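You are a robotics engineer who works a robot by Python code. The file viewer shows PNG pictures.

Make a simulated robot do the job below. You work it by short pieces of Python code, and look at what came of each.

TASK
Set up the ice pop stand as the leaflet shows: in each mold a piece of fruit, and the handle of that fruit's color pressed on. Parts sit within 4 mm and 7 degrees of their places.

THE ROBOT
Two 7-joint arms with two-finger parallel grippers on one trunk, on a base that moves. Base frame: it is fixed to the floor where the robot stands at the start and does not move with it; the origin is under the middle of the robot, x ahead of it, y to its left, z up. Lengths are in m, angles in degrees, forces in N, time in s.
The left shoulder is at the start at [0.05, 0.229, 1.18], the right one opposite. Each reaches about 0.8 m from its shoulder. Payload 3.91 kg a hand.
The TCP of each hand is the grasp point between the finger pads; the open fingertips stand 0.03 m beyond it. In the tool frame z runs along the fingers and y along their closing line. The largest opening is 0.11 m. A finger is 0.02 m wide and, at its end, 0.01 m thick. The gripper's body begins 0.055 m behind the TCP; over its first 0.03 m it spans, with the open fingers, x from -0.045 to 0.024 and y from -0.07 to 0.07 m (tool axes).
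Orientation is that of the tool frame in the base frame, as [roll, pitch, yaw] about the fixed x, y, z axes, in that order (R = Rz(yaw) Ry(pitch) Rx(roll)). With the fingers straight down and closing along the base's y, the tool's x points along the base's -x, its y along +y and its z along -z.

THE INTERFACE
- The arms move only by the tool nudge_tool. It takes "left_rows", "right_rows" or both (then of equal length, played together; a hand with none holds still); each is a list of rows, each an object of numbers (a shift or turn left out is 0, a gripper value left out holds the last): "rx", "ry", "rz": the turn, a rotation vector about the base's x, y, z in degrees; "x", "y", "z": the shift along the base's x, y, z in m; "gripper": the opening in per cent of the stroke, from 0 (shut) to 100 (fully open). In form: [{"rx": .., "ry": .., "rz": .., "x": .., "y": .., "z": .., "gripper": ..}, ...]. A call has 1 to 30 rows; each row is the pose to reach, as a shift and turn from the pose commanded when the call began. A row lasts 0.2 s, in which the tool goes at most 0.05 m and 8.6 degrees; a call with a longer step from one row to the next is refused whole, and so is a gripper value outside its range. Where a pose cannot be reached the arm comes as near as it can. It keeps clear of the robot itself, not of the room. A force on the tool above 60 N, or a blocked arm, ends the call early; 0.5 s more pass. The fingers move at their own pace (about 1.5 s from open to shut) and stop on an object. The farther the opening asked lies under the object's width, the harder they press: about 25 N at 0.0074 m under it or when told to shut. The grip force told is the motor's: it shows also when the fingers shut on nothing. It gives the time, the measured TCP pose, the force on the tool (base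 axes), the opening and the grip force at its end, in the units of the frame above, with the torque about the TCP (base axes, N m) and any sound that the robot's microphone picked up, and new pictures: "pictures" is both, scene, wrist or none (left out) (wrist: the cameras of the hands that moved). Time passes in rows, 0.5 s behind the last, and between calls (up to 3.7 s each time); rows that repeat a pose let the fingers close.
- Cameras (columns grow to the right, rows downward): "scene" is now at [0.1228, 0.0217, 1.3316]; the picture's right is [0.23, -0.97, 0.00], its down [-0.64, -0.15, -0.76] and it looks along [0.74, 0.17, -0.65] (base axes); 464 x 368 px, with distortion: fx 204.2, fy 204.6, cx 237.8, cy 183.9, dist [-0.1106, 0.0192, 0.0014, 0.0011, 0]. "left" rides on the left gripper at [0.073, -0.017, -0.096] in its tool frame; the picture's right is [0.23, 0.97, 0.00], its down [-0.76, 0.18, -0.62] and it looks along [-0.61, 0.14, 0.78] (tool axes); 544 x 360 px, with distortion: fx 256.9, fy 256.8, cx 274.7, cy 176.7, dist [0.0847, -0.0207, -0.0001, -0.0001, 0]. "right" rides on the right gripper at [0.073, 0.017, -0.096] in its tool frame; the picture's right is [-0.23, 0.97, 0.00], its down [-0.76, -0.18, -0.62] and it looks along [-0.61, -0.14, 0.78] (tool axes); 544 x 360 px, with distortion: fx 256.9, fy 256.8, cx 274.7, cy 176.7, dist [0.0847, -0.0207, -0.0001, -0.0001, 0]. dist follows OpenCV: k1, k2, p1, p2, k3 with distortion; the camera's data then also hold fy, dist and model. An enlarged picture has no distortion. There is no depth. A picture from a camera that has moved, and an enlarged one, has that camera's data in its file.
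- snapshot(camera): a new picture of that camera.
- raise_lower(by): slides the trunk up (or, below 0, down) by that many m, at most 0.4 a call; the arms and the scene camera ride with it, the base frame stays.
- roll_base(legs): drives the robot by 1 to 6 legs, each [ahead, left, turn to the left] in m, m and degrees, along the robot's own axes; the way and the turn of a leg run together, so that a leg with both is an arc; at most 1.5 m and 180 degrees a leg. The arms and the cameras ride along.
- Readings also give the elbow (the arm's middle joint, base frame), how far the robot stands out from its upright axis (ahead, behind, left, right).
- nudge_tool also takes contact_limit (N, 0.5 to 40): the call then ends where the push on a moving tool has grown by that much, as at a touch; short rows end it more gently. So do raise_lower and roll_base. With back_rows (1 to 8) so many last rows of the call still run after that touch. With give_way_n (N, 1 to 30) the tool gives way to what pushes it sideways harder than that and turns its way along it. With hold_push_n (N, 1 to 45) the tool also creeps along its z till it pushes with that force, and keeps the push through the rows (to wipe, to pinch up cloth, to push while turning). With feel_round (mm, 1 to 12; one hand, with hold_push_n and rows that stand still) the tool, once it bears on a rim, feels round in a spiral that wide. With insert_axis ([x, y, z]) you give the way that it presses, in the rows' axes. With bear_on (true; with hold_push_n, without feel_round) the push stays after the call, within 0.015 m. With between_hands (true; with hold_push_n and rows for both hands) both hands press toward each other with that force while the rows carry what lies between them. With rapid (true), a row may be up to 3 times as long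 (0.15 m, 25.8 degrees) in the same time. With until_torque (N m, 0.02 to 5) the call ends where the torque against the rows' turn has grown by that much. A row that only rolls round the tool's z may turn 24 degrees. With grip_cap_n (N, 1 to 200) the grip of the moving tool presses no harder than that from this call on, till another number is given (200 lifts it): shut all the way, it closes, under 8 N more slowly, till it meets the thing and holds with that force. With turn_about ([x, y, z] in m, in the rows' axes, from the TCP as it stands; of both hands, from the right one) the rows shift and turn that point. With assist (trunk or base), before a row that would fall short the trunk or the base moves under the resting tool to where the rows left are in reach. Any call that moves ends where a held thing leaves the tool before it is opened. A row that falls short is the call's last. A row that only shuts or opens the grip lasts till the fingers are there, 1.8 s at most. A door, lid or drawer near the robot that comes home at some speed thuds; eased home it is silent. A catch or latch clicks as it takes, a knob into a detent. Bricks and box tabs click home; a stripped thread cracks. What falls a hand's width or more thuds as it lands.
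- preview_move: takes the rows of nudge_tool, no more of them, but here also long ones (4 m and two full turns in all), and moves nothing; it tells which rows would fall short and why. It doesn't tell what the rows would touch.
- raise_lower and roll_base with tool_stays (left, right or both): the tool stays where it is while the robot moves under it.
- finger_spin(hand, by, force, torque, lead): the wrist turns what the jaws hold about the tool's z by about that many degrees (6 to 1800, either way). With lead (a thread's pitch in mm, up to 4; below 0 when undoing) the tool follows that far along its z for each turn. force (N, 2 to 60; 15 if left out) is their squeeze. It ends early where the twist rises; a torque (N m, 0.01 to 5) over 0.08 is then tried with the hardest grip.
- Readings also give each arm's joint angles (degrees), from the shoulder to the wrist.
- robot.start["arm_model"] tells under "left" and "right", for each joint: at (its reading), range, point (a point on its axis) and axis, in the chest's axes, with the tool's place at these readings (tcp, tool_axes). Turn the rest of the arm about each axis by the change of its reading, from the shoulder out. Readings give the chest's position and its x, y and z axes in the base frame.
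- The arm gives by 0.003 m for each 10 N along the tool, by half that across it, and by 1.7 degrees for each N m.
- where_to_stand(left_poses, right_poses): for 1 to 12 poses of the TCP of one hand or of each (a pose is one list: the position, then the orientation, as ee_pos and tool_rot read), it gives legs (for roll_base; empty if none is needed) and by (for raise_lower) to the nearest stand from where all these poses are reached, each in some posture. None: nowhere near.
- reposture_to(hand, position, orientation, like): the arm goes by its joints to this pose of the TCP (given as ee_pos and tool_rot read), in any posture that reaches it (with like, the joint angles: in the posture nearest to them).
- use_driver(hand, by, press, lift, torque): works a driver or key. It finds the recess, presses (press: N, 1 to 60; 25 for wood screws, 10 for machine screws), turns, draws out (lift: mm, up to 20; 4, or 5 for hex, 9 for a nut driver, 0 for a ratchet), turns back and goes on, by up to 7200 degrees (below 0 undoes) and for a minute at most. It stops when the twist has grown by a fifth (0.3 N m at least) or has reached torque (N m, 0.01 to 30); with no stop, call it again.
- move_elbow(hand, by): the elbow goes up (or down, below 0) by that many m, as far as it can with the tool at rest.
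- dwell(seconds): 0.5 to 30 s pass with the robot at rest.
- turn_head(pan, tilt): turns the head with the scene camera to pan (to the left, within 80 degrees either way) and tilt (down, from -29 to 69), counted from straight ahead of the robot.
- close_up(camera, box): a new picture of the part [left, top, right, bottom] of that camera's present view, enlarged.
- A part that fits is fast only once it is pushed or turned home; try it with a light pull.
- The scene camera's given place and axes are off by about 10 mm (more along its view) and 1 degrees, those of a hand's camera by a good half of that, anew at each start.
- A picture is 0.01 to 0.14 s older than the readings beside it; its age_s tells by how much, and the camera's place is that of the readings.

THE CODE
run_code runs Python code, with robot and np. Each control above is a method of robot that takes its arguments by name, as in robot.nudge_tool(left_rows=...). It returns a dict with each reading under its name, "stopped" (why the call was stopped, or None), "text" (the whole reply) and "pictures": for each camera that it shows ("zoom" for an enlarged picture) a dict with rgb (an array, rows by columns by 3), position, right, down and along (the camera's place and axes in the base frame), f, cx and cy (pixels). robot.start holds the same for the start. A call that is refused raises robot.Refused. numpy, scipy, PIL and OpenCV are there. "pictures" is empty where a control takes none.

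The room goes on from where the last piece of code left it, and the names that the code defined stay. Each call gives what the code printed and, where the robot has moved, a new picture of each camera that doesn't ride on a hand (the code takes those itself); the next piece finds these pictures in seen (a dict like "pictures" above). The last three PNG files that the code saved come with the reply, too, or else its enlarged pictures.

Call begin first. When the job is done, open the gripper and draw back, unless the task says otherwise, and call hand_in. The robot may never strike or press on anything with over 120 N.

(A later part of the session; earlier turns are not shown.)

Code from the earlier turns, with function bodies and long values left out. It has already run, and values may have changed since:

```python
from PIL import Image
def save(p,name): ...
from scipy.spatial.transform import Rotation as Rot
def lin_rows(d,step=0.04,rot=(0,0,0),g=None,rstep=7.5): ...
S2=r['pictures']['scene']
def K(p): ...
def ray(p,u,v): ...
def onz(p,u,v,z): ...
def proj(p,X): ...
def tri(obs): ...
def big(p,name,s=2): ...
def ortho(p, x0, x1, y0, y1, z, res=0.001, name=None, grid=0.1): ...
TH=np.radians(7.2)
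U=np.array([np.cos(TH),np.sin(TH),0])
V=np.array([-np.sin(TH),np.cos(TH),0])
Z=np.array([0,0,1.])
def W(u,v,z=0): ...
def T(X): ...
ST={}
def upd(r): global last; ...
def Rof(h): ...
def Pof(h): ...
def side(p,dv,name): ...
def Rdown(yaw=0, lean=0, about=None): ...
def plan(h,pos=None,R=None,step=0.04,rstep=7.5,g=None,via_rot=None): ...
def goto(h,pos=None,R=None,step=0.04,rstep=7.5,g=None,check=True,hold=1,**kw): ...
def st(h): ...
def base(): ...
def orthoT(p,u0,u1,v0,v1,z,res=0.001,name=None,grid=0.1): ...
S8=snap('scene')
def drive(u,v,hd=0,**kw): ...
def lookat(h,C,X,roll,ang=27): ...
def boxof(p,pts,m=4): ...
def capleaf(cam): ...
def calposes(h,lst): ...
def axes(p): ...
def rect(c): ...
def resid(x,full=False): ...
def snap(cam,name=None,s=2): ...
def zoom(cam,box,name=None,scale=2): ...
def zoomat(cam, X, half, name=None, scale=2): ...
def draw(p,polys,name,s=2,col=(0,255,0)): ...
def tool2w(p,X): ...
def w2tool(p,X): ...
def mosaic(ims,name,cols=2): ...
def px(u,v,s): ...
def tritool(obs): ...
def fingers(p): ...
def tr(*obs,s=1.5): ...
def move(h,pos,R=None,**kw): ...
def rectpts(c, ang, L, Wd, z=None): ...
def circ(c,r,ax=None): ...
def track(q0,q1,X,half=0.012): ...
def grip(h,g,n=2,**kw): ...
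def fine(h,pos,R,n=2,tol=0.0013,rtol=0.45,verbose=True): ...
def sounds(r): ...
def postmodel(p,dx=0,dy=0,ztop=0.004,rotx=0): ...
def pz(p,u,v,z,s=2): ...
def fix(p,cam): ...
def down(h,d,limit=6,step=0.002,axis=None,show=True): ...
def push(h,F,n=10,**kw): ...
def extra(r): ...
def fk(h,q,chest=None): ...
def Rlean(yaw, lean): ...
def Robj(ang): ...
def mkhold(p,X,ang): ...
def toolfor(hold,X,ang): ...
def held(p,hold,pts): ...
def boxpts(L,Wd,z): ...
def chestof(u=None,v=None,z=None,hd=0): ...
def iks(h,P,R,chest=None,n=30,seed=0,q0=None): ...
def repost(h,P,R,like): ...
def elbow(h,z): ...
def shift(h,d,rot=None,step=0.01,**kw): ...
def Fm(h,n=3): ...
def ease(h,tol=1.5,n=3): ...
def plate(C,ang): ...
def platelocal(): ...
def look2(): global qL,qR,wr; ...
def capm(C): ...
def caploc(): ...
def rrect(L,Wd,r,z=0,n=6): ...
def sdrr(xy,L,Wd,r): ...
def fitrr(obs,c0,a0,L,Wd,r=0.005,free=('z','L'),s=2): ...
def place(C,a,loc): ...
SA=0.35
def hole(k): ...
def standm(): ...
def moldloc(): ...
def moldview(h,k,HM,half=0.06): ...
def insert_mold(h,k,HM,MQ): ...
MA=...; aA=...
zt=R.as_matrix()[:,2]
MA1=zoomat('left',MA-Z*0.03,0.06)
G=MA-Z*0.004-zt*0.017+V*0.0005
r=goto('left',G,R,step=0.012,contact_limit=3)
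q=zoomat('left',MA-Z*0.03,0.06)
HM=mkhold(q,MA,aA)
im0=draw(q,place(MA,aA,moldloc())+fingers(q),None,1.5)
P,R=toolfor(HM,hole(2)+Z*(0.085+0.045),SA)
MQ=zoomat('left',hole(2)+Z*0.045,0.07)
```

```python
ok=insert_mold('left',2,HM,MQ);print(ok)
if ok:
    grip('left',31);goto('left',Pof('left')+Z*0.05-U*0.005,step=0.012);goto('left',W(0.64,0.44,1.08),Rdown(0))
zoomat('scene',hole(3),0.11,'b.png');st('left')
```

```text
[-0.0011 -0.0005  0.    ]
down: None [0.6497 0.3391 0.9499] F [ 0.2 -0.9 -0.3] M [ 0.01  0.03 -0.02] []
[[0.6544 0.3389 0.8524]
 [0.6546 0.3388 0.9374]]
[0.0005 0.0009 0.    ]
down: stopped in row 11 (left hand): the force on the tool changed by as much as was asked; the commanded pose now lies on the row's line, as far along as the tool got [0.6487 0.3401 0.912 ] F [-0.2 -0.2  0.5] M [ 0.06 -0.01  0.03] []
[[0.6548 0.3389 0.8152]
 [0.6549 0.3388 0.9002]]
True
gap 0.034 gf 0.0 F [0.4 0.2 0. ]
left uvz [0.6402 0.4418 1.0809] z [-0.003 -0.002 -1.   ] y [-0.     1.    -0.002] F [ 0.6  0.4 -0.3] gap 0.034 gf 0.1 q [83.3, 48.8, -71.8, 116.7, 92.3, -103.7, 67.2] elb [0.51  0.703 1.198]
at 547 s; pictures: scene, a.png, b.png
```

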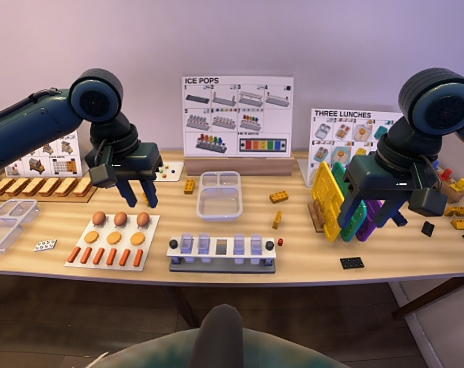

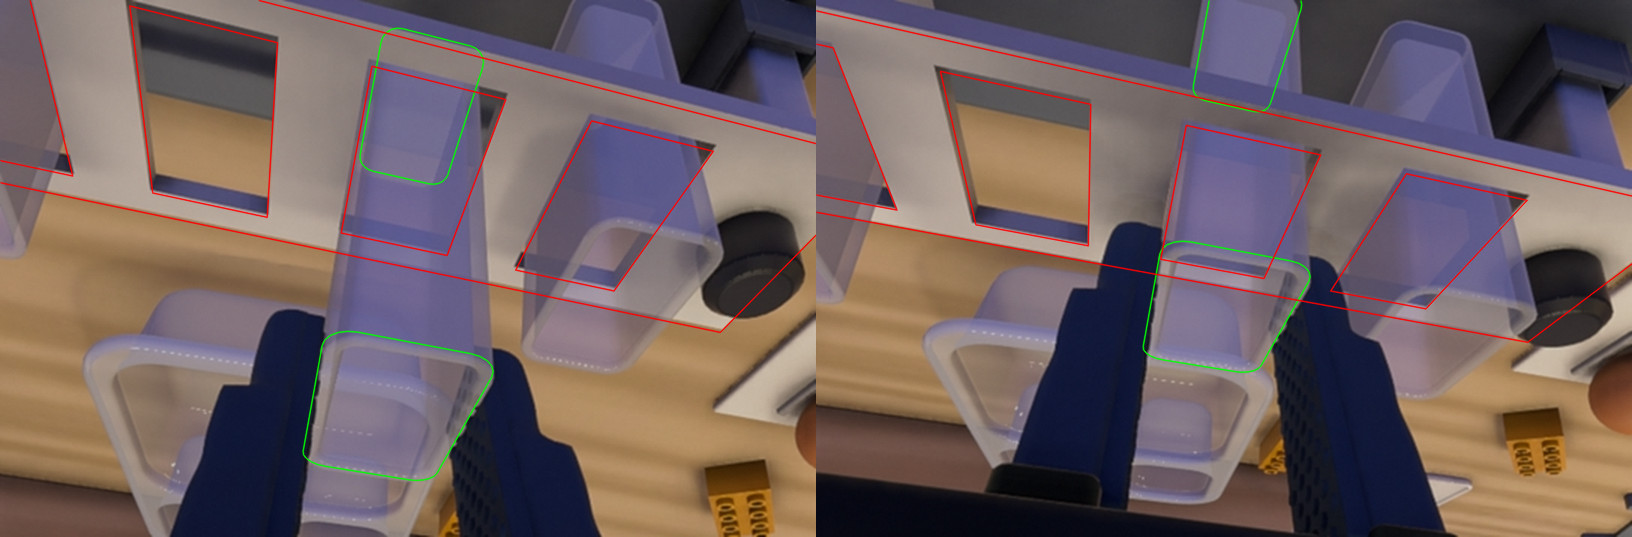

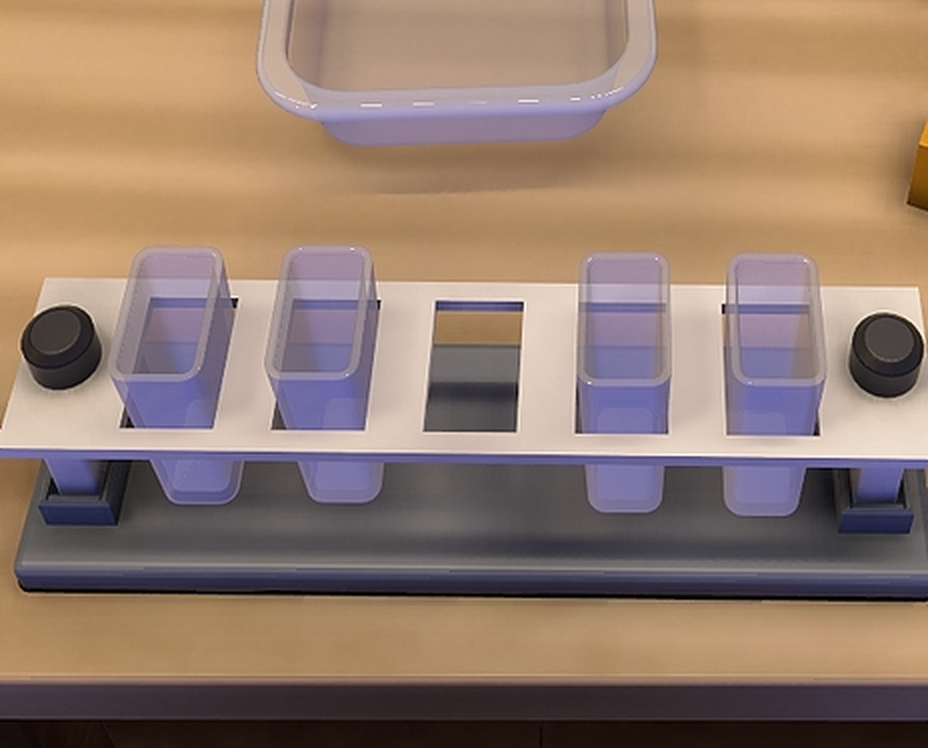

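```python
S8f=fix(S8,'scene');S2f=fix(S2,'scene')
print('table corner',T(pz(S2f,697,340,0.802)),'back',T(pz(S8f,720,315,0.802)))
print('skirting',T(pz(S2f,602,520,0)),T(pz(S2f,750,690,0)),T(pz(S8f,690,610,0)),T(pz(S8f,735,730,0)))
goto('right',W(0.68,0.14,1.12),Rdown(0));st('right');base()
```

```text
table corner [ 0.6056 -0.7656  0.802 ] back [ 1.2307 -0.7626  0.802 ]
skirting [ 0.6373 -0.7332  0.    ] [ 0.0248 -0.827   0.    ] [ 0.7035 -0.7602  0.    ] [ 0.3726 -0.7781  0.    ]
right uvz [0.6798 0.1385 1.1219] z [-0.002 -0.002 -1.   ] y [ 0.005  1.    -0.002] F [ 0.4 -1.  -0.9] gap 0.0593 gf 0.0 q [96.7, 33.8, -81.3, 102.5, 98.4, -101.0, 70.4] elb [ 0.562 -0.128  1.25 ]
base uv [0.2456 0.2519] hd 0.2 chest z 1.2175 out [0.481, 0.295, 0.515, 0.447]
at 548 s; pictures: scene
```

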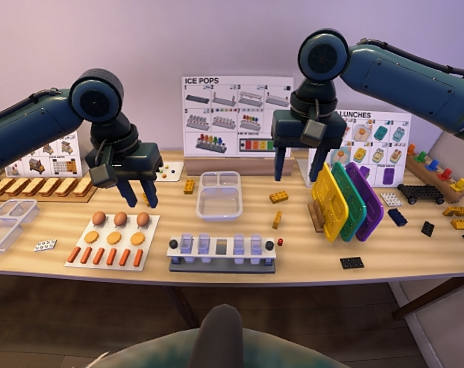

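```python
upd(robot.raise_lower(by=0.05))
drive(0.28,-0.22);drive(0.43,-0.22);st('right');st('left')
goto('right',W(0.82,-0.22,1.2),Rdown(0))
upd(robot.turn_head(pan=-15,tilt=40))
N0=snap('scene','a.png');N0z=zoomat('scene',W(1.12,-0.52,0.88),0.14,'b.png')
```

```text
base uv [ 0.285  -0.2089] hd 1.1 chest z 1.2617 out [0.48, 0.295, 0.514, 0.448]
base uv [ 0.427  -0.2161] hd -0.2 chest z 1.263 out [0.48, 0.295, 0.515, 0.447]
right uvz [ 0.8613 -0.3359  1.1717] z [-0.004 -0.002 -1.   ] y [ 0.01   1.    -0.002] F [ 1.  -0.   0.5] gap 0.0593 gf 0.0 q [98.4, 33.9, -82.3, 102.3, 99.8, -100.6, 70.3] elb [ 0.743 -0.606  1.303]
left uvz [ 0.8242 -0.0327  1.1306] z [-0.003 -0.002 -1.   ] y [ 0.003  1.    -0.002] F [-0.7 -0.   0.1] gap 0.034 gf 0.0 q [85.6, 48.8, -73.2, 116.4, 93.6, -103.4, 67.3] elb [0.695 0.228 1.251]
at 558 s; pictures: scene, a.png, b.png
```

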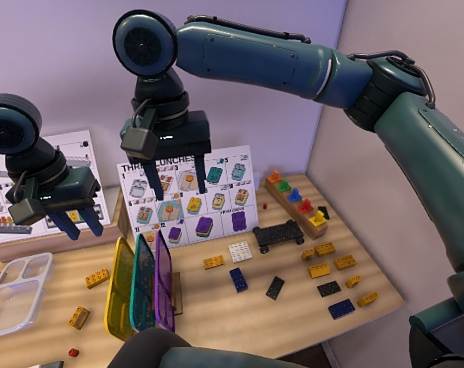

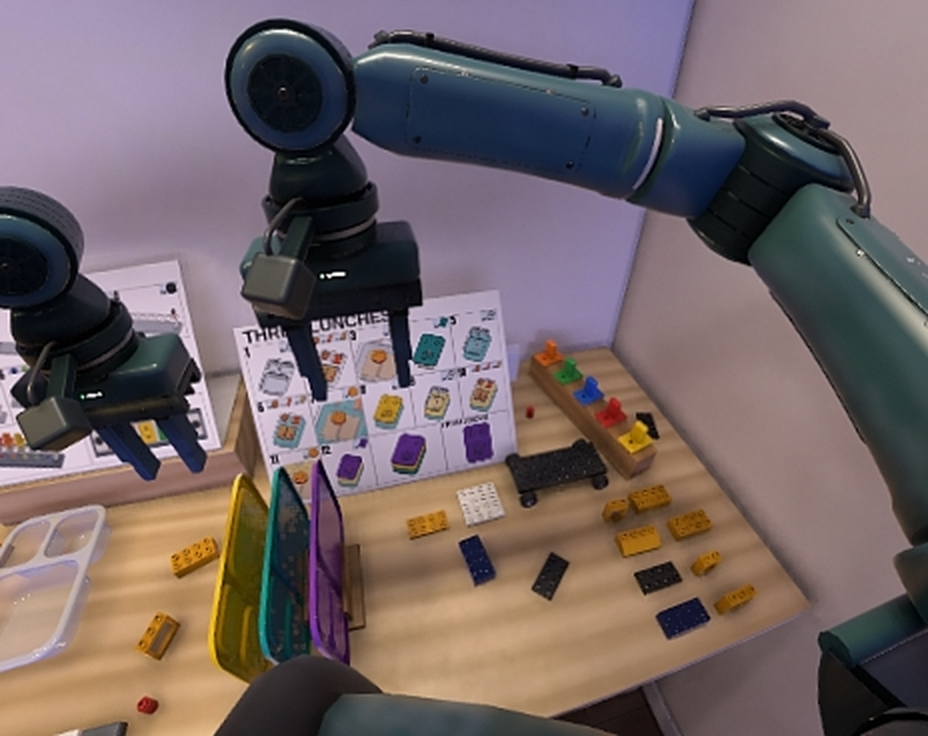

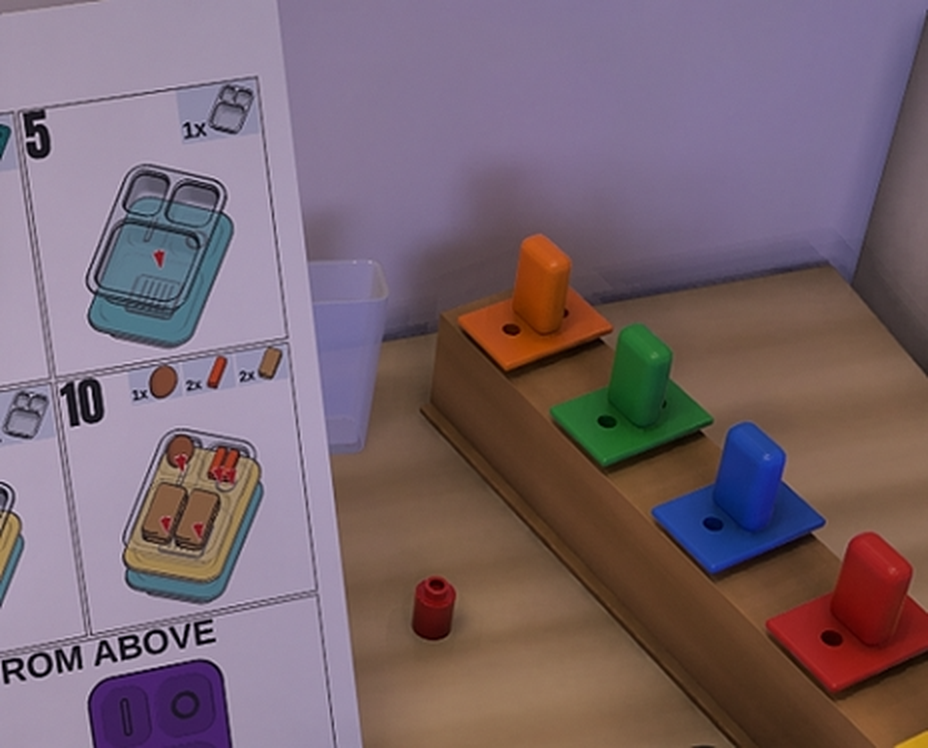

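```python
def onu(p,u_,v_,u0,s=2):
    o,w=ray(p,*px(u_,v_,s));return o+w*(u0-o@U)/(w@U)
print('table back corner',T(pz(N0z,832,266,0.802)))
for u0 in(1.24,1.26): print('wall corner',T(onu(N0z,858,275,u0)),T(onu(N0z,926,10,u0)))
print('leaflet top right');tr((N0,498,290),(S8f,648,238),s=2);print('top left');tr((N0,234,328),(S8f,460,238),s=2)
print('bottom right',T(pz(N0,519,458,0.803)))
print('mold rim corners',T(pz(N0z,378,259,0.8865)),T(pz(N0z,390,298,0.8865)),'bottom',T(pz(N0z,364,451,0.802)))
print('red pin',T(pz(N0z,432,628,0.802)))
for nm,a,b in(('orange',(544,244),(674,296)),('green',(643,335),(690,309)),('blue',(756,436),(707,324)),('red',(876,546),(723,339))):
    print(nm);tr((N0z,*a),(S8f,*b),s=2)
```

```text
table back corner [ 1.2424 -0.7595  0.802 ]
wall corner [ 1.24   -0.7733  0.7959] [ 1.24   -0.7701  0.9409]
wall corner [ 1.26   -0.7885  0.7781] [ 1.26   -0.7852  0.9274]
leaflet top right
[ 1.1092 -0.4285  1.0756] [0.4, 0.4]
top left
[ 1.124  -0.0129  1.0621] [0.1, 0.1]
bottom right [ 0.9756 -0.4406  0.803 ]
mold rim corners [ 1.1943 -0.5094  0.8865] [ 1.1686 -0.5058  0.8865] bottom [ 1.1713 -0.502   0.802 ]
red pin [ 1.0676 -0.4953  0.802 ]
orange
[ 1.1951 -0.5824  0.8811] [0.9, 0.9]
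green
[ 1.1234 -0.595   0.886 ] [0.0, 0.0]
blue
[ 1.0615 -0.6138  0.8827] [0.4, 0.4]
red
[ 0.9983 -0.6267  0.8834] [1.2, 1.2]
at 558 s; pictures: none, as the robot has not moved
```

```python
def elbworst(h,P,R):
    c,A=chestof();S=c+A@np.array([0.05,0.229 if h=='left' else -0.229,0]);Wr=np.array(P)-0.19*R.as_matrix()[:,2]
    d=np.linalg.norm(Wr-S);n=(Wr-S)/d;a=(0.311**2-0.301**2+d*d)/(2*d);r=np.sqrt(max(0.311**2-a*a,0));C=S+a*n
    return round(d,3),round(float(C@V-r*np.sqrt(1-(n@V)**2)),3)
def gsafe(h,P,R,**kw):
    P0,R0=Pof(h),Rof(h);rv=(R*R0.inv()).as_rotvec()
    w=[elbworst(h,P0+(np.array(P)-P0)*a,Rot.from_rotvec(rv*a)*R0) for a in np.linspace(0,1,6)]
    m=min(x[1] for x in w);print('reach',w[-1][0],'worst elbow v',m)
    assert m>-0.70
    return goto(h,P,R,**kw)
drive(0.47,-0.14)
goto('left',W(0.82,0.10,1.16),Rdown(0))
grip('right',62)
gsafe('right',W(0.98,-0.32,1.18),Rlean(10,20));st('right')
gsafe('right',W(1.02,-0.55,1.12),Rlean(20,25));st('right');base()
upd(robot.turn_head(pan=-25,tilt=38))
N1=snap('right','a.png');N1z=zoomat('right',W(1.18,-0.485,0.86),0.07,'b.png')
```

```text
STOPPED stopped in leg 1: the robot was blocked (the scanner: something stands in the base's way); the commanded pose is now the measured one
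base uv [ 0.4318 -0.2103] hd 0.2 chest z 1.2631 out [0.443, 0.295, 0.515, 0.347]
err [0.0011 0.0023 0.0032]
gap 0.0681 gf 0.0 F [ 1.3 -0.2  0.4]
reach 0.459 worst elbow v -0.581
err [-0.0019  0.0011 -0.0037]
right uvz [ 0.9781 -0.3189  1.1763] z [ 0.334  0.057 -0.941] y [-0.171  0.985 -0.002] F [-0.3  0.5 -0.1] gap 0.0681 gf 0.1 q [97.3, 30.2, -84.1, 90.5, 81.2, -86.9, 50.3] elb [ 0.754 -0.578  1.3  ]
reach 0.485 worst elbow v -0.69
err [ 0.0018 -0.0026  0.0033]
right uvz [ 1.0218 -0.5526  1.1233] z [ 0.401  0.152 -0.903] y [-0.344  0.939  0.005] F [-1.  -0.6 -0.7] gap 0.0681 gf 0.1 q [87.6, 56.5, -81.3, 81.6, 85.8, -71.2, 5.1] elb [ 0.668 -0.688  1.258]
base uv [ 0.4318 -0.2103] hd 0.2 chest z 1.2664 out [0.628, 0.295, 0.578, 0.538]
at 568 s; pictures: scene, a.png, b.png
```

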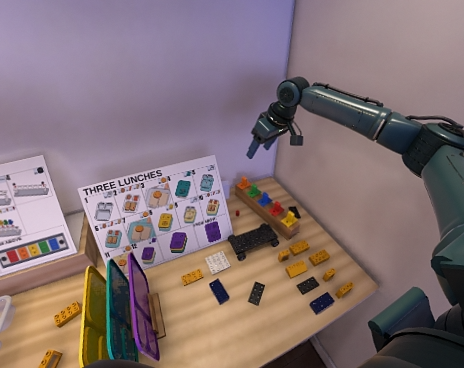

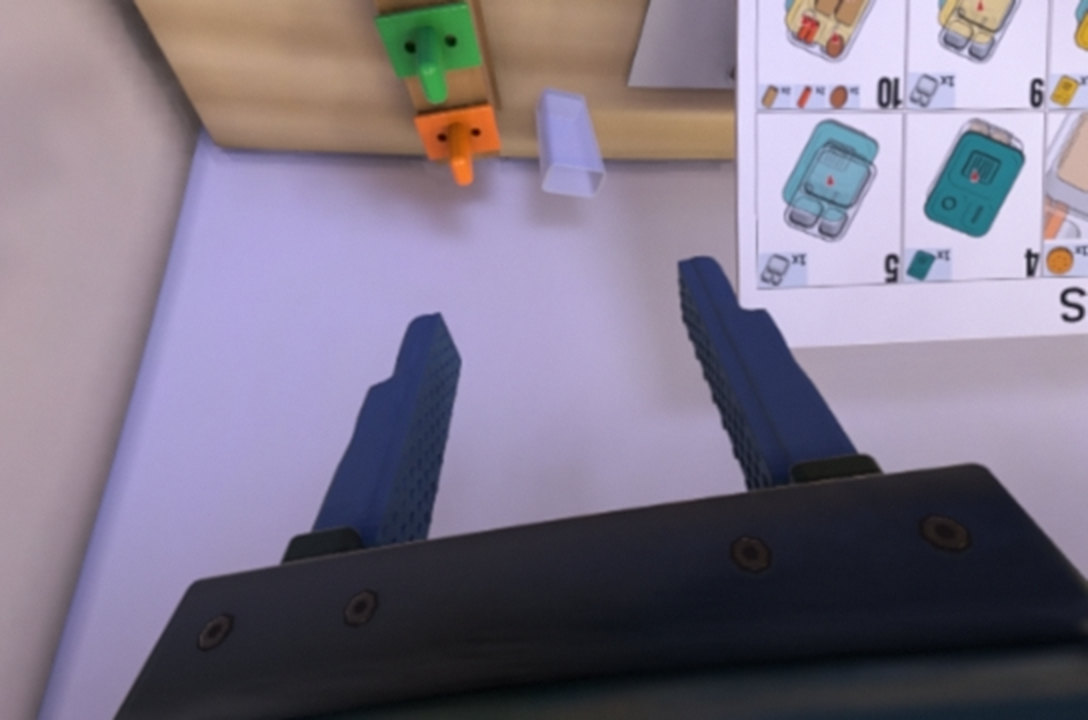

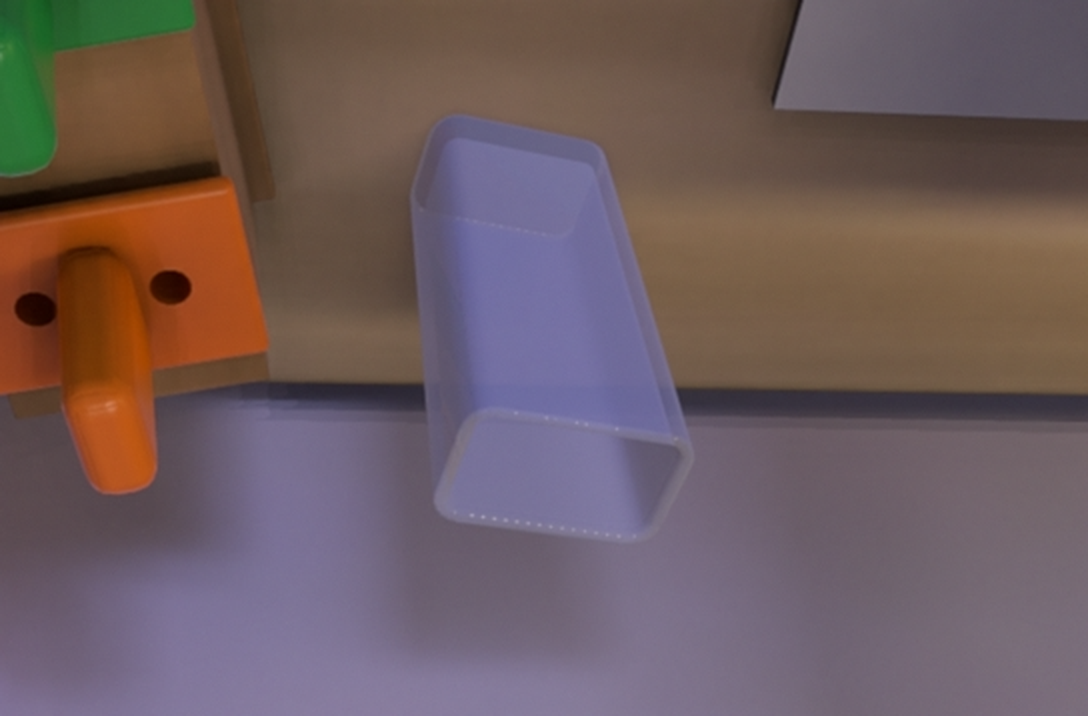

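```python
ME,aE=fitrr([(N1z,[(520,409),(600,420),(660,432),(683,482),(661,524),(600,539),(530,531),(470,523),(441,480),(460,433)])],W(1.18,-0.485,0.8865),82,0.046,0.028,free=())
draw(N1z,place(ME,aE,moldloc()),'a.png')
N2=snap('scene');N2z=zoomat('scene',W(1.1,-0.47,0.97),0.16,'b.png')
print('base plate corner',T(pz(N1z,774,107,0.804)))
LTR=tr((N1,738,349),(N0,498,290),(S8f,648,238),s=2)
```

```text
fit [ 1.1848 -0.4846  0.8865] ang 81.3 L,W [46. 28.] rms 0.24
base plate corner [ 1.1649 -0.4335  0.804 ]
[ 1.1242 -0.4346  1.0672] [1.9, 1.2, 2.6]
at 568 s; pictures: a.png, b.png
```

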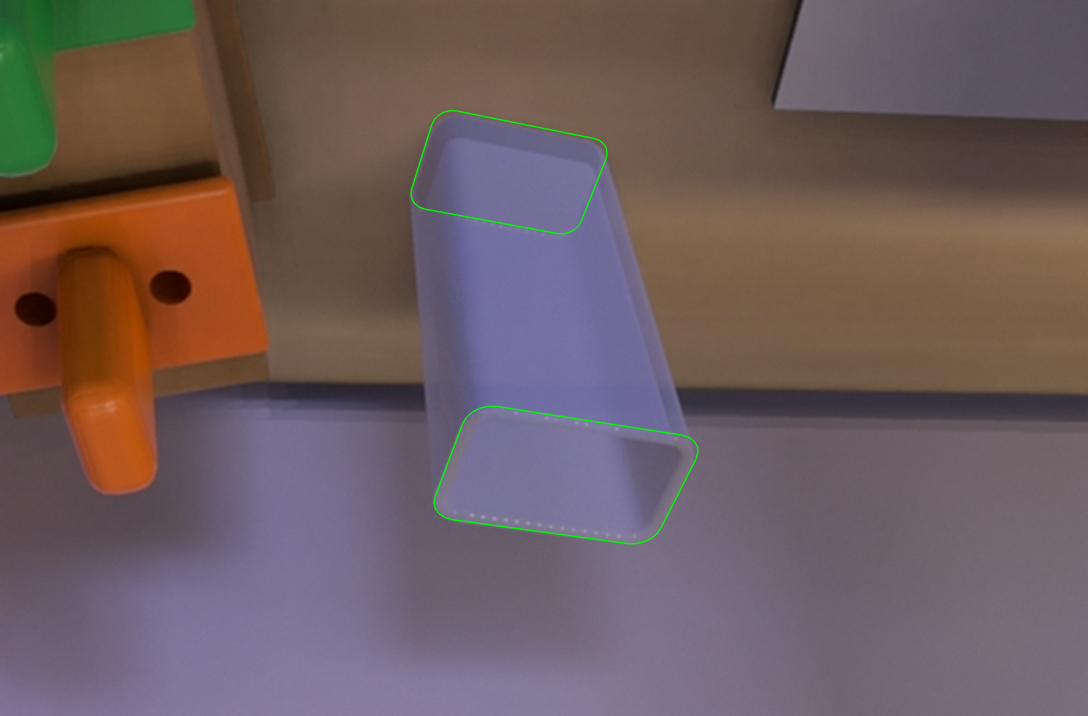

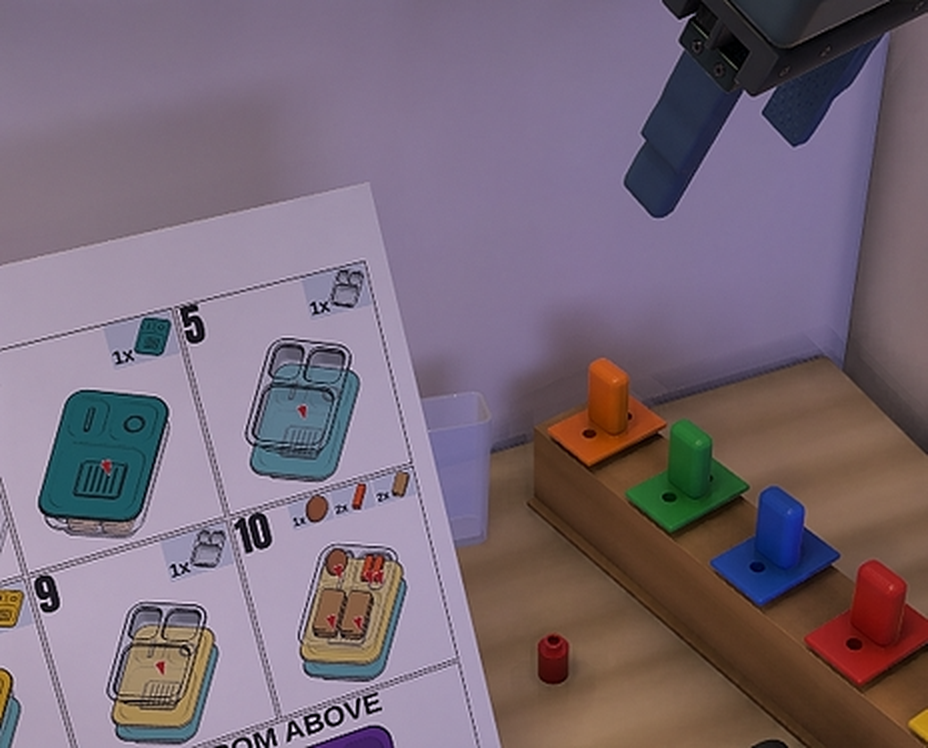

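```python
gsafe('right',W(0.96,-0.36,1.16),Rlean(10,20));st('right')
def box3(x0,x1,y0,y1,z0,z1):
    a=[[x0,y0],[x1,y0],[x1,y1],[x0,y1],[x0,y0]]
    return [np.array([p+[z] for p in a]) for z in(z0,z1)]+[np.array([p+[z0],p+[z1]]) for p in a[:4]]
AX=(np.array([1.,0,0]),np.array([0,1.,0]))
def handlines(h):
    s=1 if h=='right' else -1
    return box3(-0.045,0.024,-0.07,0.07,-0.055,-0.115)+[circ([0,0,z],0.045,AX) for z in(-0.12,-0.15)]+box3(0.06,0.10,s*0.017-0.02,s*0.017+0.02,-0.085,-0.125)
def handdraw(q,h):
    w=snap(h);_,_,pts=fk(h,ST[h+'_joint angles'])
    z=w['R'].as_matrix()[:,2];Wc=w['tcp']-0.19*z;f=pts[3]-Wc;f/=np.linalg.norm(f);a=np.cross(f,z);a/=np.linalg.norm(a);e=np.cross(a,z)
    return draw(q,[tool2w(w,x) for x in handlines(h)]+[(circ(Wc+k*a,0.045,(z,e)),(255,0,0)) for k in(-0.04,0.04)],None,2)
upd(robot.turn_head(pan=0,tilt=25))
ims=[handdraw(zoomat('scene',Pof(h)-0.11*Rof(h).as_matrix()[:,2],0.14),h) for h in('left','right')]
mosaic(ims,'a.png')
goto('left',W(0.84,-0.02,1.25),Rot.from_rotvec(-U*np.radians(45))*Rdown(-70));st('left')
q=zoomat('left',Pof('right')-0.11*Rof('right').as_matrix()[:,2],0.16);Image.fromarray(handdraw(q,'right')).save('b.png')
```

```text
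reach 0.428 worst elbow v -0.69
right uvz [ 0.9577 -0.3608  1.1609] z [ 0.336  0.057 -0.94 ] y [-0.176  0.984 -0.003] F [ 0.2  0.3 -0.6] gap 0.0681 gf 0.0 q [96.7, 39.0, -85.4, 98.8, 81.2, -85.3, 49.8] elb [ 0.732 -0.621  1.298]
left uvz [ 0.8377 -0.0217  1.2491] z [ 0.006 -0.715 -0.699] y [ 0.939  0.244 -0.242] F [ 0.1 -0.3  0.7] gap 0.034 gf 0.1 q [78.9, 63.2, -53.3, 108.4, 124.5, -82.4, -19.7] elb [0.633 0.286 1.246]
at 573 s; pictures: scene, a.png, b.png
```

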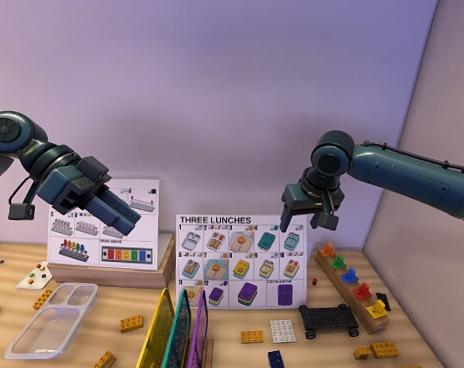

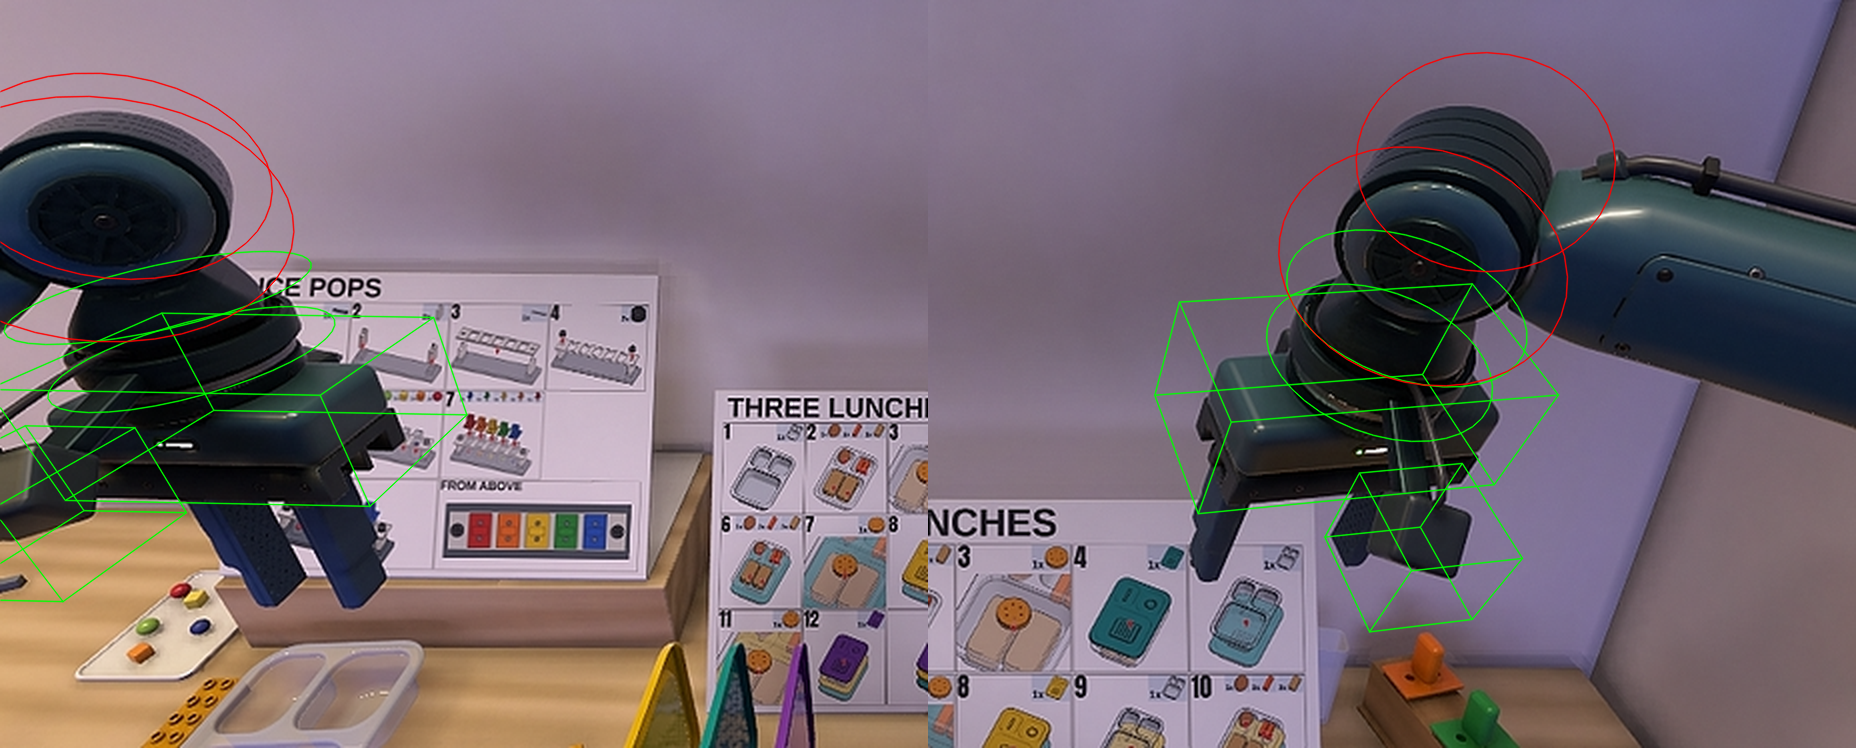

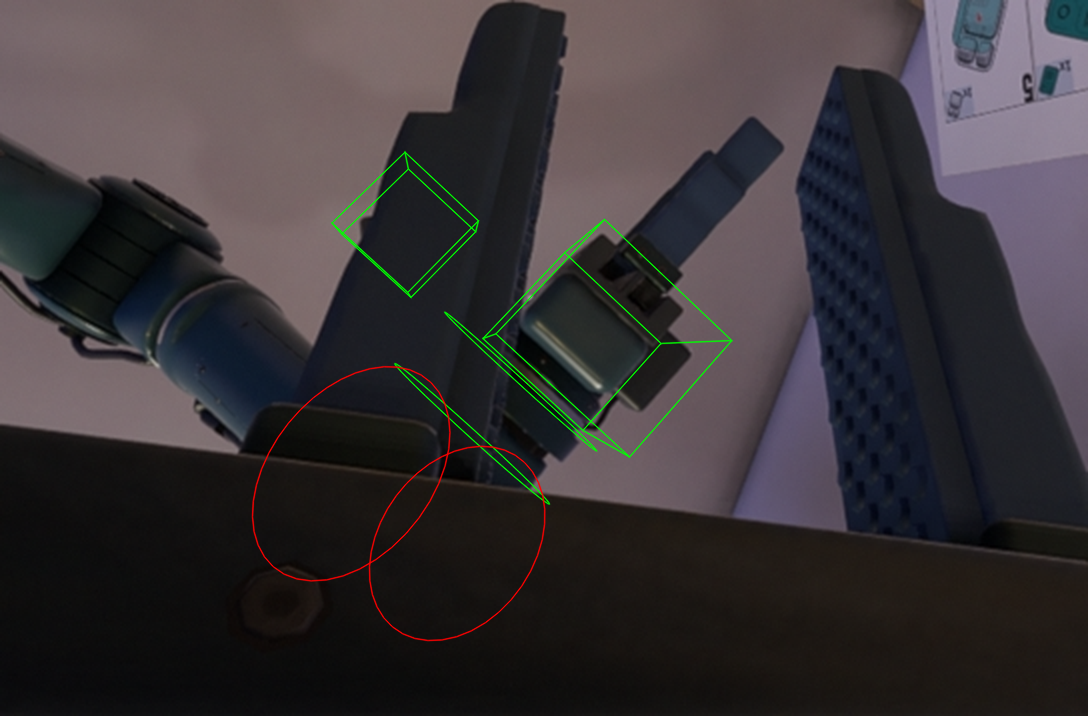

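```python
def drive(u,v,hd=0,**kw):
    b=ST['robot x, y, heading'];ax=np.array(ST['chest axes']);h=np.degrees(np.arctan2(ax[0,1],ax[0,0]))
    d=W(u,v)-np.array([b[0],b[1],0]);dh=np.degrees(TH)+hd-h
    legs=[]
    if abs(dh)>2.5:
        legs.append([0,0,float(dh)]);h+=dh;dh=0
    hm=np.radians(h+dh/2)
    a=d[0]*np.cos(hm)+d[1]*np.sin(hm);l=-d[0]*np.sin(hm)+d[1]*np.cos(hm)
    if np.hypot(a,l)>0.004: legs.append([float(a),float(l),float(dh)])
    r=upd(robot.roll_base(legs=legs,**kw));base()
    if r['stopped']: raise Exception('DRIVE STOPPED '+r['stopped'])
    return r
def boxcloud(x0,x1,y0,y1,z0,z1,s=0.006):
    g=np.meshgrid(*[np.linspace(a,b,max(2,int(abs(b-a)/s)+1)) for a,b in((x0,x1),(y0,y1),(z0,z1))]);return np.stack([x.ravel() for x in g],1)
def handcloud(h,gap):
    s=1 if h=='right' else -1
    c=[boxcloud(-0.025,0.025,-0.06,0.06,-0.055,-0.102),boxcloud(-0.045,-0.025,-0.025,0.025,-0.06,-0.102),boxcloud(0.06,0.098,s*0.017-0.018,s*0.017+0.018,-0.088,-0.125)]
    for k in(-1,1): c+=[boxcloud(-0.01,0.01,k*gap/2,k*(gap/2+0.01),0.027,0.005,0.004),boxcloud(-0.011,0.011,k*gap/2,k*(gap/2+0.015),0.005,-0.055)]
    for z,r in((-0.105,0.038),(-0.118,0.038),(-0.13,0.038),(-0.145,0.032),(-0.16,0.03),(-0.175,0.04),(-0.19,0.043),(-0.205,0.04),(-0.222,0.028)): c.append(circ([0,0,z],r,AX))
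    return np.vstack(c)
def dbox(X,C,Rb,half): 
    q=np.abs(Rb.inv().apply(X-C))-half;return (np.linalg.norm(np.maximum(q,0),axis=1)+np.minimum(q.max(1),0)).min()
lb,lt=W(0.9756,-0.227,0.803),W(1.124,-0.223,1.067)
ez=(lt-lb)/np.linalg.norm(lt-lb);ey=V-ez*(V@ez);ey/=np.linalg.norm(ey)
OB={'leaflet':((lb+lt)/2+np.cross(ey,ez)*0.002,Rot.from_matrix(np.stack([np.cross(ey,ez),ey,ez],1)),np.array([0.003,0.213,0.152])),
 'handles':(W(1.065,-0.612,0.845),Robj(13),np.array([0.15,0.03,0.042])),'wall':(W(1.35,-0.5,1),Robj(0),np.array([0.105,1,1])),'side':(W(1,-0.875,1),Robj(0),np.array([1,0.1,1]))}
def clear(h,P,R,gap,obs=OB):
    X=P+R.apply(handcloud(h,gap));return {k:round(float(dbox(X,*o))*1000) for k,o in obs.items()}
def Rtilt(yaw,lean,side):
    R=Rlean(yaw,lean);hd=Robj(yaw).apply([1,0,0]);return Rot.from_rotvec(hd*np.radians(side))*R
for L,side_,hd in((35,0,-8.7),(35,5,-6),(38,5,-6),(35,8,-4)):
    R=Rtilt(hd,L,side_);zt=R.as_matrix()[:,2];G=ME-Z*0.003-zt*0.016
    print(L,side_,hd,T(zt).round(2),'wrist',T(G-0.19*zt).round(3))
    for d in([0,0,0],[0.003,0,0.026],[0.003,-0.035,0.03],[-0.03,-0.04,0.06],[-0.08,-0.04,0.12]): print('   ',d,clear('right',G+W(*d),R,0.066))
```

```text
35 0 -8.7 [ 0.57 -0.09 -0.82] wrist [ 1.068 -0.467  1.052]
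    [0, 0, 0] {'leaflet': -3, 'handles': 22, 'wall': 39, 'side': 234}
    [0.003, 0, 0.026] {'leaflet': -3, 'handles': 28, 'wall': 36, 'side': 234}
    [0.003, -0.035, 0.03] {'leaflet': 20, 'handles': 12, 'wall': 36, 'side': 199}
    [-0.03, -0.04, 0.06] {'leaflet': 17, 'handles': 42, 'wall': 69, 'side': 194}
    [-0.08, -0.04, 0.12] {'leaflet': 37, 'handles': 102, 'wall': 119, 'side': 194}
35 5 -6 [ 0.58  0.01 -0.82] wrist [ 1.066 -0.487  1.052]
    [0, 0, 0] {'leaflet': 0, 'handles': 21, 'wall': 41, 'side': 226}
    [0.003, 0, 0.026] {'leaflet': 0, 'handles': 26, 'wall': 38, 'side': 226}
    [0.003, -0.035, 0.03] {'leaflet': 24, 'handles': 8, 'wall': 38, 'side': 191}
    [-0.03, -0.04, 0.06] {'leaflet': 26, 'handles': 38, 'wall': 71, 'side': 186}
    [-0.08, -0.04, 0.12] {'leaflet': 39, 'handles': 98, 'wall': 121, 'side': 186}
38 5 -6 [ 0.62  0.   -0.79] wrist [ 1.057 -0.485  1.045]
    [0, 0, 0] {'leaflet': -1, 'handles': 22, 'wall': 41, 'side': 227}
    [0.003, 0, 0.026] {'leaflet': -1, 'handles': 26, 'wall': 38, 'side': 227}
    [0.003, -0.035, 0.03] {'leaflet': 23, 'handles': 8, 'wall': 38, 'side': 192}
    [-0.03, -0.04, 0.06] {'leaflet': 25, 'handles': 38, 'wall': 71, 'side': 187}
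    [-0.08, -0.04, 0.12] {'leaflet': 39, 'handles': 98, 'wall': 121, 'side': 187}
35 8 -4 [ 0.58  0.07 -0.81] wrist [ 1.065 -0.5    1.051]
    [0, 0, 0] {'leaflet': 6, 'handles': 20, 'wall': 43, 'side': 219}
    [0.003, 0, 0.026] {'leaflet': 7, 'handles': 26, 'wall': 40, 'side': 219}
    [0.003, -0.035, 0.03] {'leaflet': 30, 'handles': 6, 'wall': 40, 'side': 184}
    [-0.03, -0.04, 0.06] {'leaflet': 31, 'handles': 36, 'wall': 73, 'side': 179}
    [-0.08, -0.04, 0.12] {'leaflet': 40, 'handles': 96, 'wall': 123, 'side': 179}
at 573 s; pictures: none, as the robot has not moved
```

```python
goto('left',W(0.80,0.06,1.24),Rdown(-20));st('left')
gsafe('right',W(0.97,-0.36,1.26),Rlean(0,25));st('right')
upd(robot.raise_lower(by=-0.13));base()
upd(robot.turn_head(pan=-20,tilt=32))
try: drive(0.46,T(ST['robot x, y, heading'][:2]+[0])[1])
except Exception as e: print(e)
st('right');st('left')
```

```text
err [0.003  0.     0.0009]
left uvz [0.803  0.06   1.2409] z [-0.     0.004 -1.   ] y [0.337 0.941 0.003] F [ 0.4  0.9 -0.4] gap 0.034 gf 0.1 q [102.9, 61.2, -72.6, 114.1, 108.4, -113.3, 37.8] elb [0.642 0.277 1.308]
reach 0.451 worst elbow v -0.62
right uvz [ 0.9728 -0.3596  1.2596] z [ 0.424 -0.001 -0.906] y [-0.001  1.    -0.002] F [-0.7  0.8 -0.7] gap 0.0681 gf 0.1 q [105.3, 34.3, -80.6, 92.2, 82.0, -94.1, 56.9] elb [ 0.735 -0.598  1.337]
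base uv [ 0.4318 -0.2103] hd 0.2 chest z 1.1337 out [0.564, 0.295, 0.559, 0.454]
base uv [ 0.4576 -0.2067] hd 0.0 chest z 1.1336 out [0.565, 0.295, 0.559, 0.454]
right uvz [ 1.0008 -0.3589  1.1289] z [ 0.427 -0.001 -0.904] y [-0.001  1.    -0.002] F [-0.2  0.8  0.4] gap 0.0681 gf 0.0 q [106.0, 34.5, -81.6, 92.3, 82.4, -93.4, 57.0] elb [ 0.766 -0.6    1.211]
left uvz [0.8321 0.0599 1.1099] z [-0.     0.004 -1.   ] y [0.337 0.941 0.003] F [ 0.5 -0.9  0.1] gap 0.034 gf 0.2 q [102.9, 61.3, -72.8, 114.2, 108.4, -113.1, 37.7] elb [0.668 0.279 1.18 ]
at 582 s; pictures: scene
```

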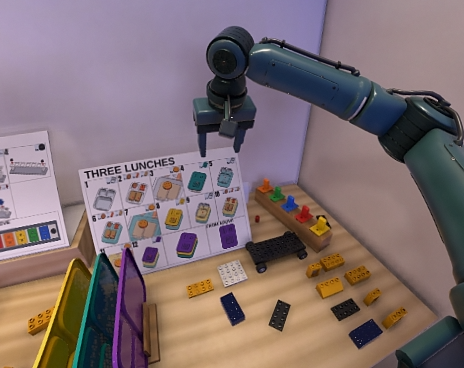

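```python
def pathclear(h,P,R,gap):
    P0,R0=Pof(h),Rof(h);rv=(R*R0.inv()).as_rotvec();cs=[clear(h,P0+(np.array(P)-P0)*a,Rot.from_rotvec(rv*a)*R0,gap) for a in np.linspace(0,1,8)]
    m={k:min(c[k] for c in cs) for k in cs[0]};print(m);return min(m.values())
def gs(h,P,R,need=5,**kw):
    assert pathclear(h,P,R,ST[h+'_finger_gap'])>=need
    r=gsafe(h,P,R,**kw);st(h)
    if r['stopped']: raise Exception('stopped')
    return r
RE=Rtilt(-5,35,9);zt=RE.as_matrix()[:,2];GE=ME-Z*0.003-zt*0.016
grip('right',60)
gs('right',W(1.06,-0.47,1.09),RE)
gs('right',GE+W(-0.07,-0.04,0.11),RE)
gs('right',GE+W(-0.025,-0.033,0.06),RE,step=0.02,contact_limit=4)
q=zoomat('right',ME-Z*0.02,0.07);draw(q,place(ME,aE,moldloc())+fingers(q),'a.png');NE=q
q=zoomat('scene',W(1.1,-0.47,0.97),0.14,'b.png')
print(robot.preview_move(right_rows=plan('right',GE,RE))['text'])
```

```text
gap 0.066 gf 0.0 F [ 0.3 -0.  -0.4]
{'leaflet': 37, 'handles': 183, 'wall': 157, 'side': 234}
reach 0.455 worst elbow v -0.667
right uvz [ 1.0591 -0.4709  1.0899] z [ 0.582  0.078 -0.81 ] y [0.083 0.984 0.154] F [ 0.2 -1.   0.2] gap 0.066 gf 0.1 q [96.9, 50.2, -80.4, 91.5, 74.7, -74.9, 50.1] elb [ 0.719 -0.662  1.164]
{'leaflet': 15, 'handles': 85, 'wall': 112, 'side': 178}
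reach 0.496 worst elbow v -0.67
err [ 0.0038 -0.0009  0.0024]
right uvz [ 1.1093 -0.5267  1.0088] z [ 0.582  0.078 -0.81 ] y [0.083 0.984 0.154] F [0.5 0.4 0. ] gap 0.066 gf 0.1 q [87.4, 49.4, -81.0, 77.6, 73.6, -62.9, 38.1] elb [ 0.726 -0.663  1.13 ]
{'leaflet': 24, 'handles': 35, 'wall': 67, 'side': 177}
reach 0.539 worst elbow v -0.665
err [-0.0016  0.0007 -0.0025]
right uvz [ 1.1489 -0.5181  0.9539] z [ 0.583  0.076 -0.809] y [0.092 0.983 0.159] F [ 0.9  0.5 -0.6] gap 0.066 gf 0.0 q [83.1, 41.4, -82.8, 64.4, 73.5, -55.5, 34.2] elb [ 0.755 -0.629  1.109]
every row is in reach
at 588 s; pictures: scene, a.png, b.png
```

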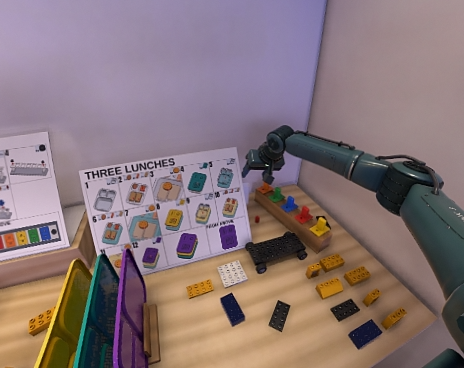

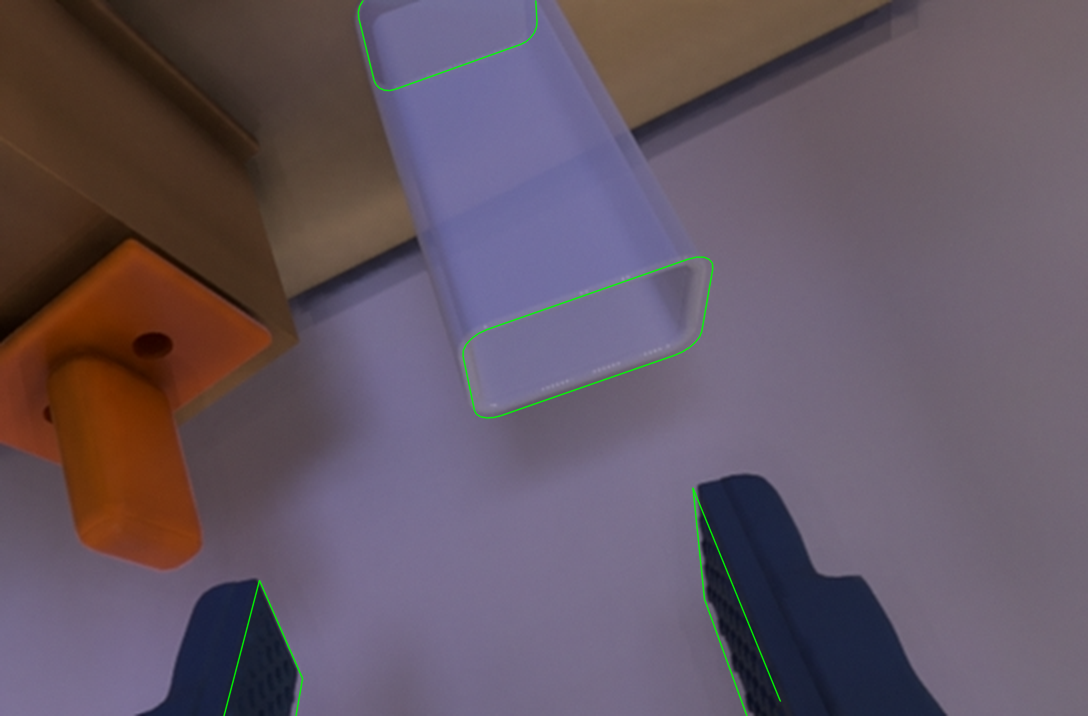

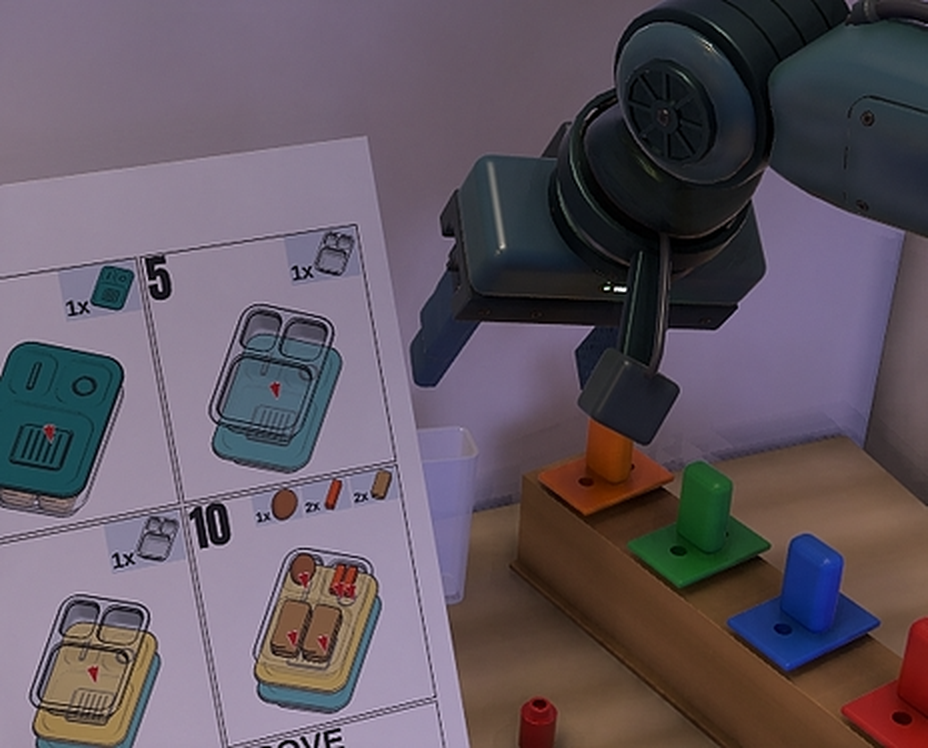

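```python
NEfull=snap('right')
GE=GE+W(-0.0008,-0.0003,0)
gs('right',GE+W(0.002,-0.02,0.036),RE,step=0.01,contact_limit=3,need=4)
gs('right',GE+W(0.002,0,0.028),RE,step=0.01,contact_limit=3,need=4)
q=zoomat('right',ME-Z*0.01,0.06);im0=draw(q,place(ME,aE,moldloc())+fingers(q),None,1.5);print(w2tool(q,ME))
gs('right',GE,RE,step=0.007,contact_limit=3,need=4)
q=zoomat('right',ME-Z*0.02,0.06);im1=draw(q,place(ME,aE,moldloc())+fingers(q),None,1.5);print(w2tool(q,ME))
mosaic([im0,im1],'a.png');zoomat('scene',W(1.1,-0.47,0.97),0.12,'b.png')
```

```text
{'leaflet': 15, 'handles': 15, 'wall': 41, 'side': 186}
reach 0.565 worst elbow v -0.632
right uvz [ 1.1765 -0.5055  0.9333] z [ 0.582  0.081 -0.809] y [0.089 0.983 0.162] F [ 0.2  0.5 -0.9] gap 0.066 gf 0.2 q [81.4, 33.8, -82.1, 52.8, 74.4, -53.0, 29.6] elb [ 0.775 -0.594  1.1  ]
{'leaflet': 6, 'handles': 16, 'wall': 41, 'side': 198}
reach 0.563 worst elbow v -0.598
right uvz [ 1.176  -0.4846  0.9258] z [ 0.58   0.075 -0.811] y [0.083 0.985 0.15 ] F [-0.1  1.3 -0.1] gap 0.066 gf 0.1 q [80.8, 31.9, -82.6, 53.0, 72.5, -52.7, 31.9] elb [ 0.783 -0.588  1.095]
[ 0.0155 -0.0054  0.037 ]
{'leaflet': 4, 'handles': 19, 'wall': 42, 'side': 218}
reach 0.565 worst elbow v -0.59
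err [ 0.0008 -0.0017 -0.003 ]
right uvz [ 1.1755 -0.4878  0.8934] z [ 0.583  0.084 -0.808] y [0.082 0.983 0.161] F [-0.   0.6 -0.4] gap 0.066 gf 0.0 q [77.5, 31.7, -82.2, 51.8, 71.8, -49.2, 31.4] elb [ 0.779 -0.589  1.079]
[-0.0037  0.0023  0.0116]
at 593 s; pictures: scene, a.png, b.png
```

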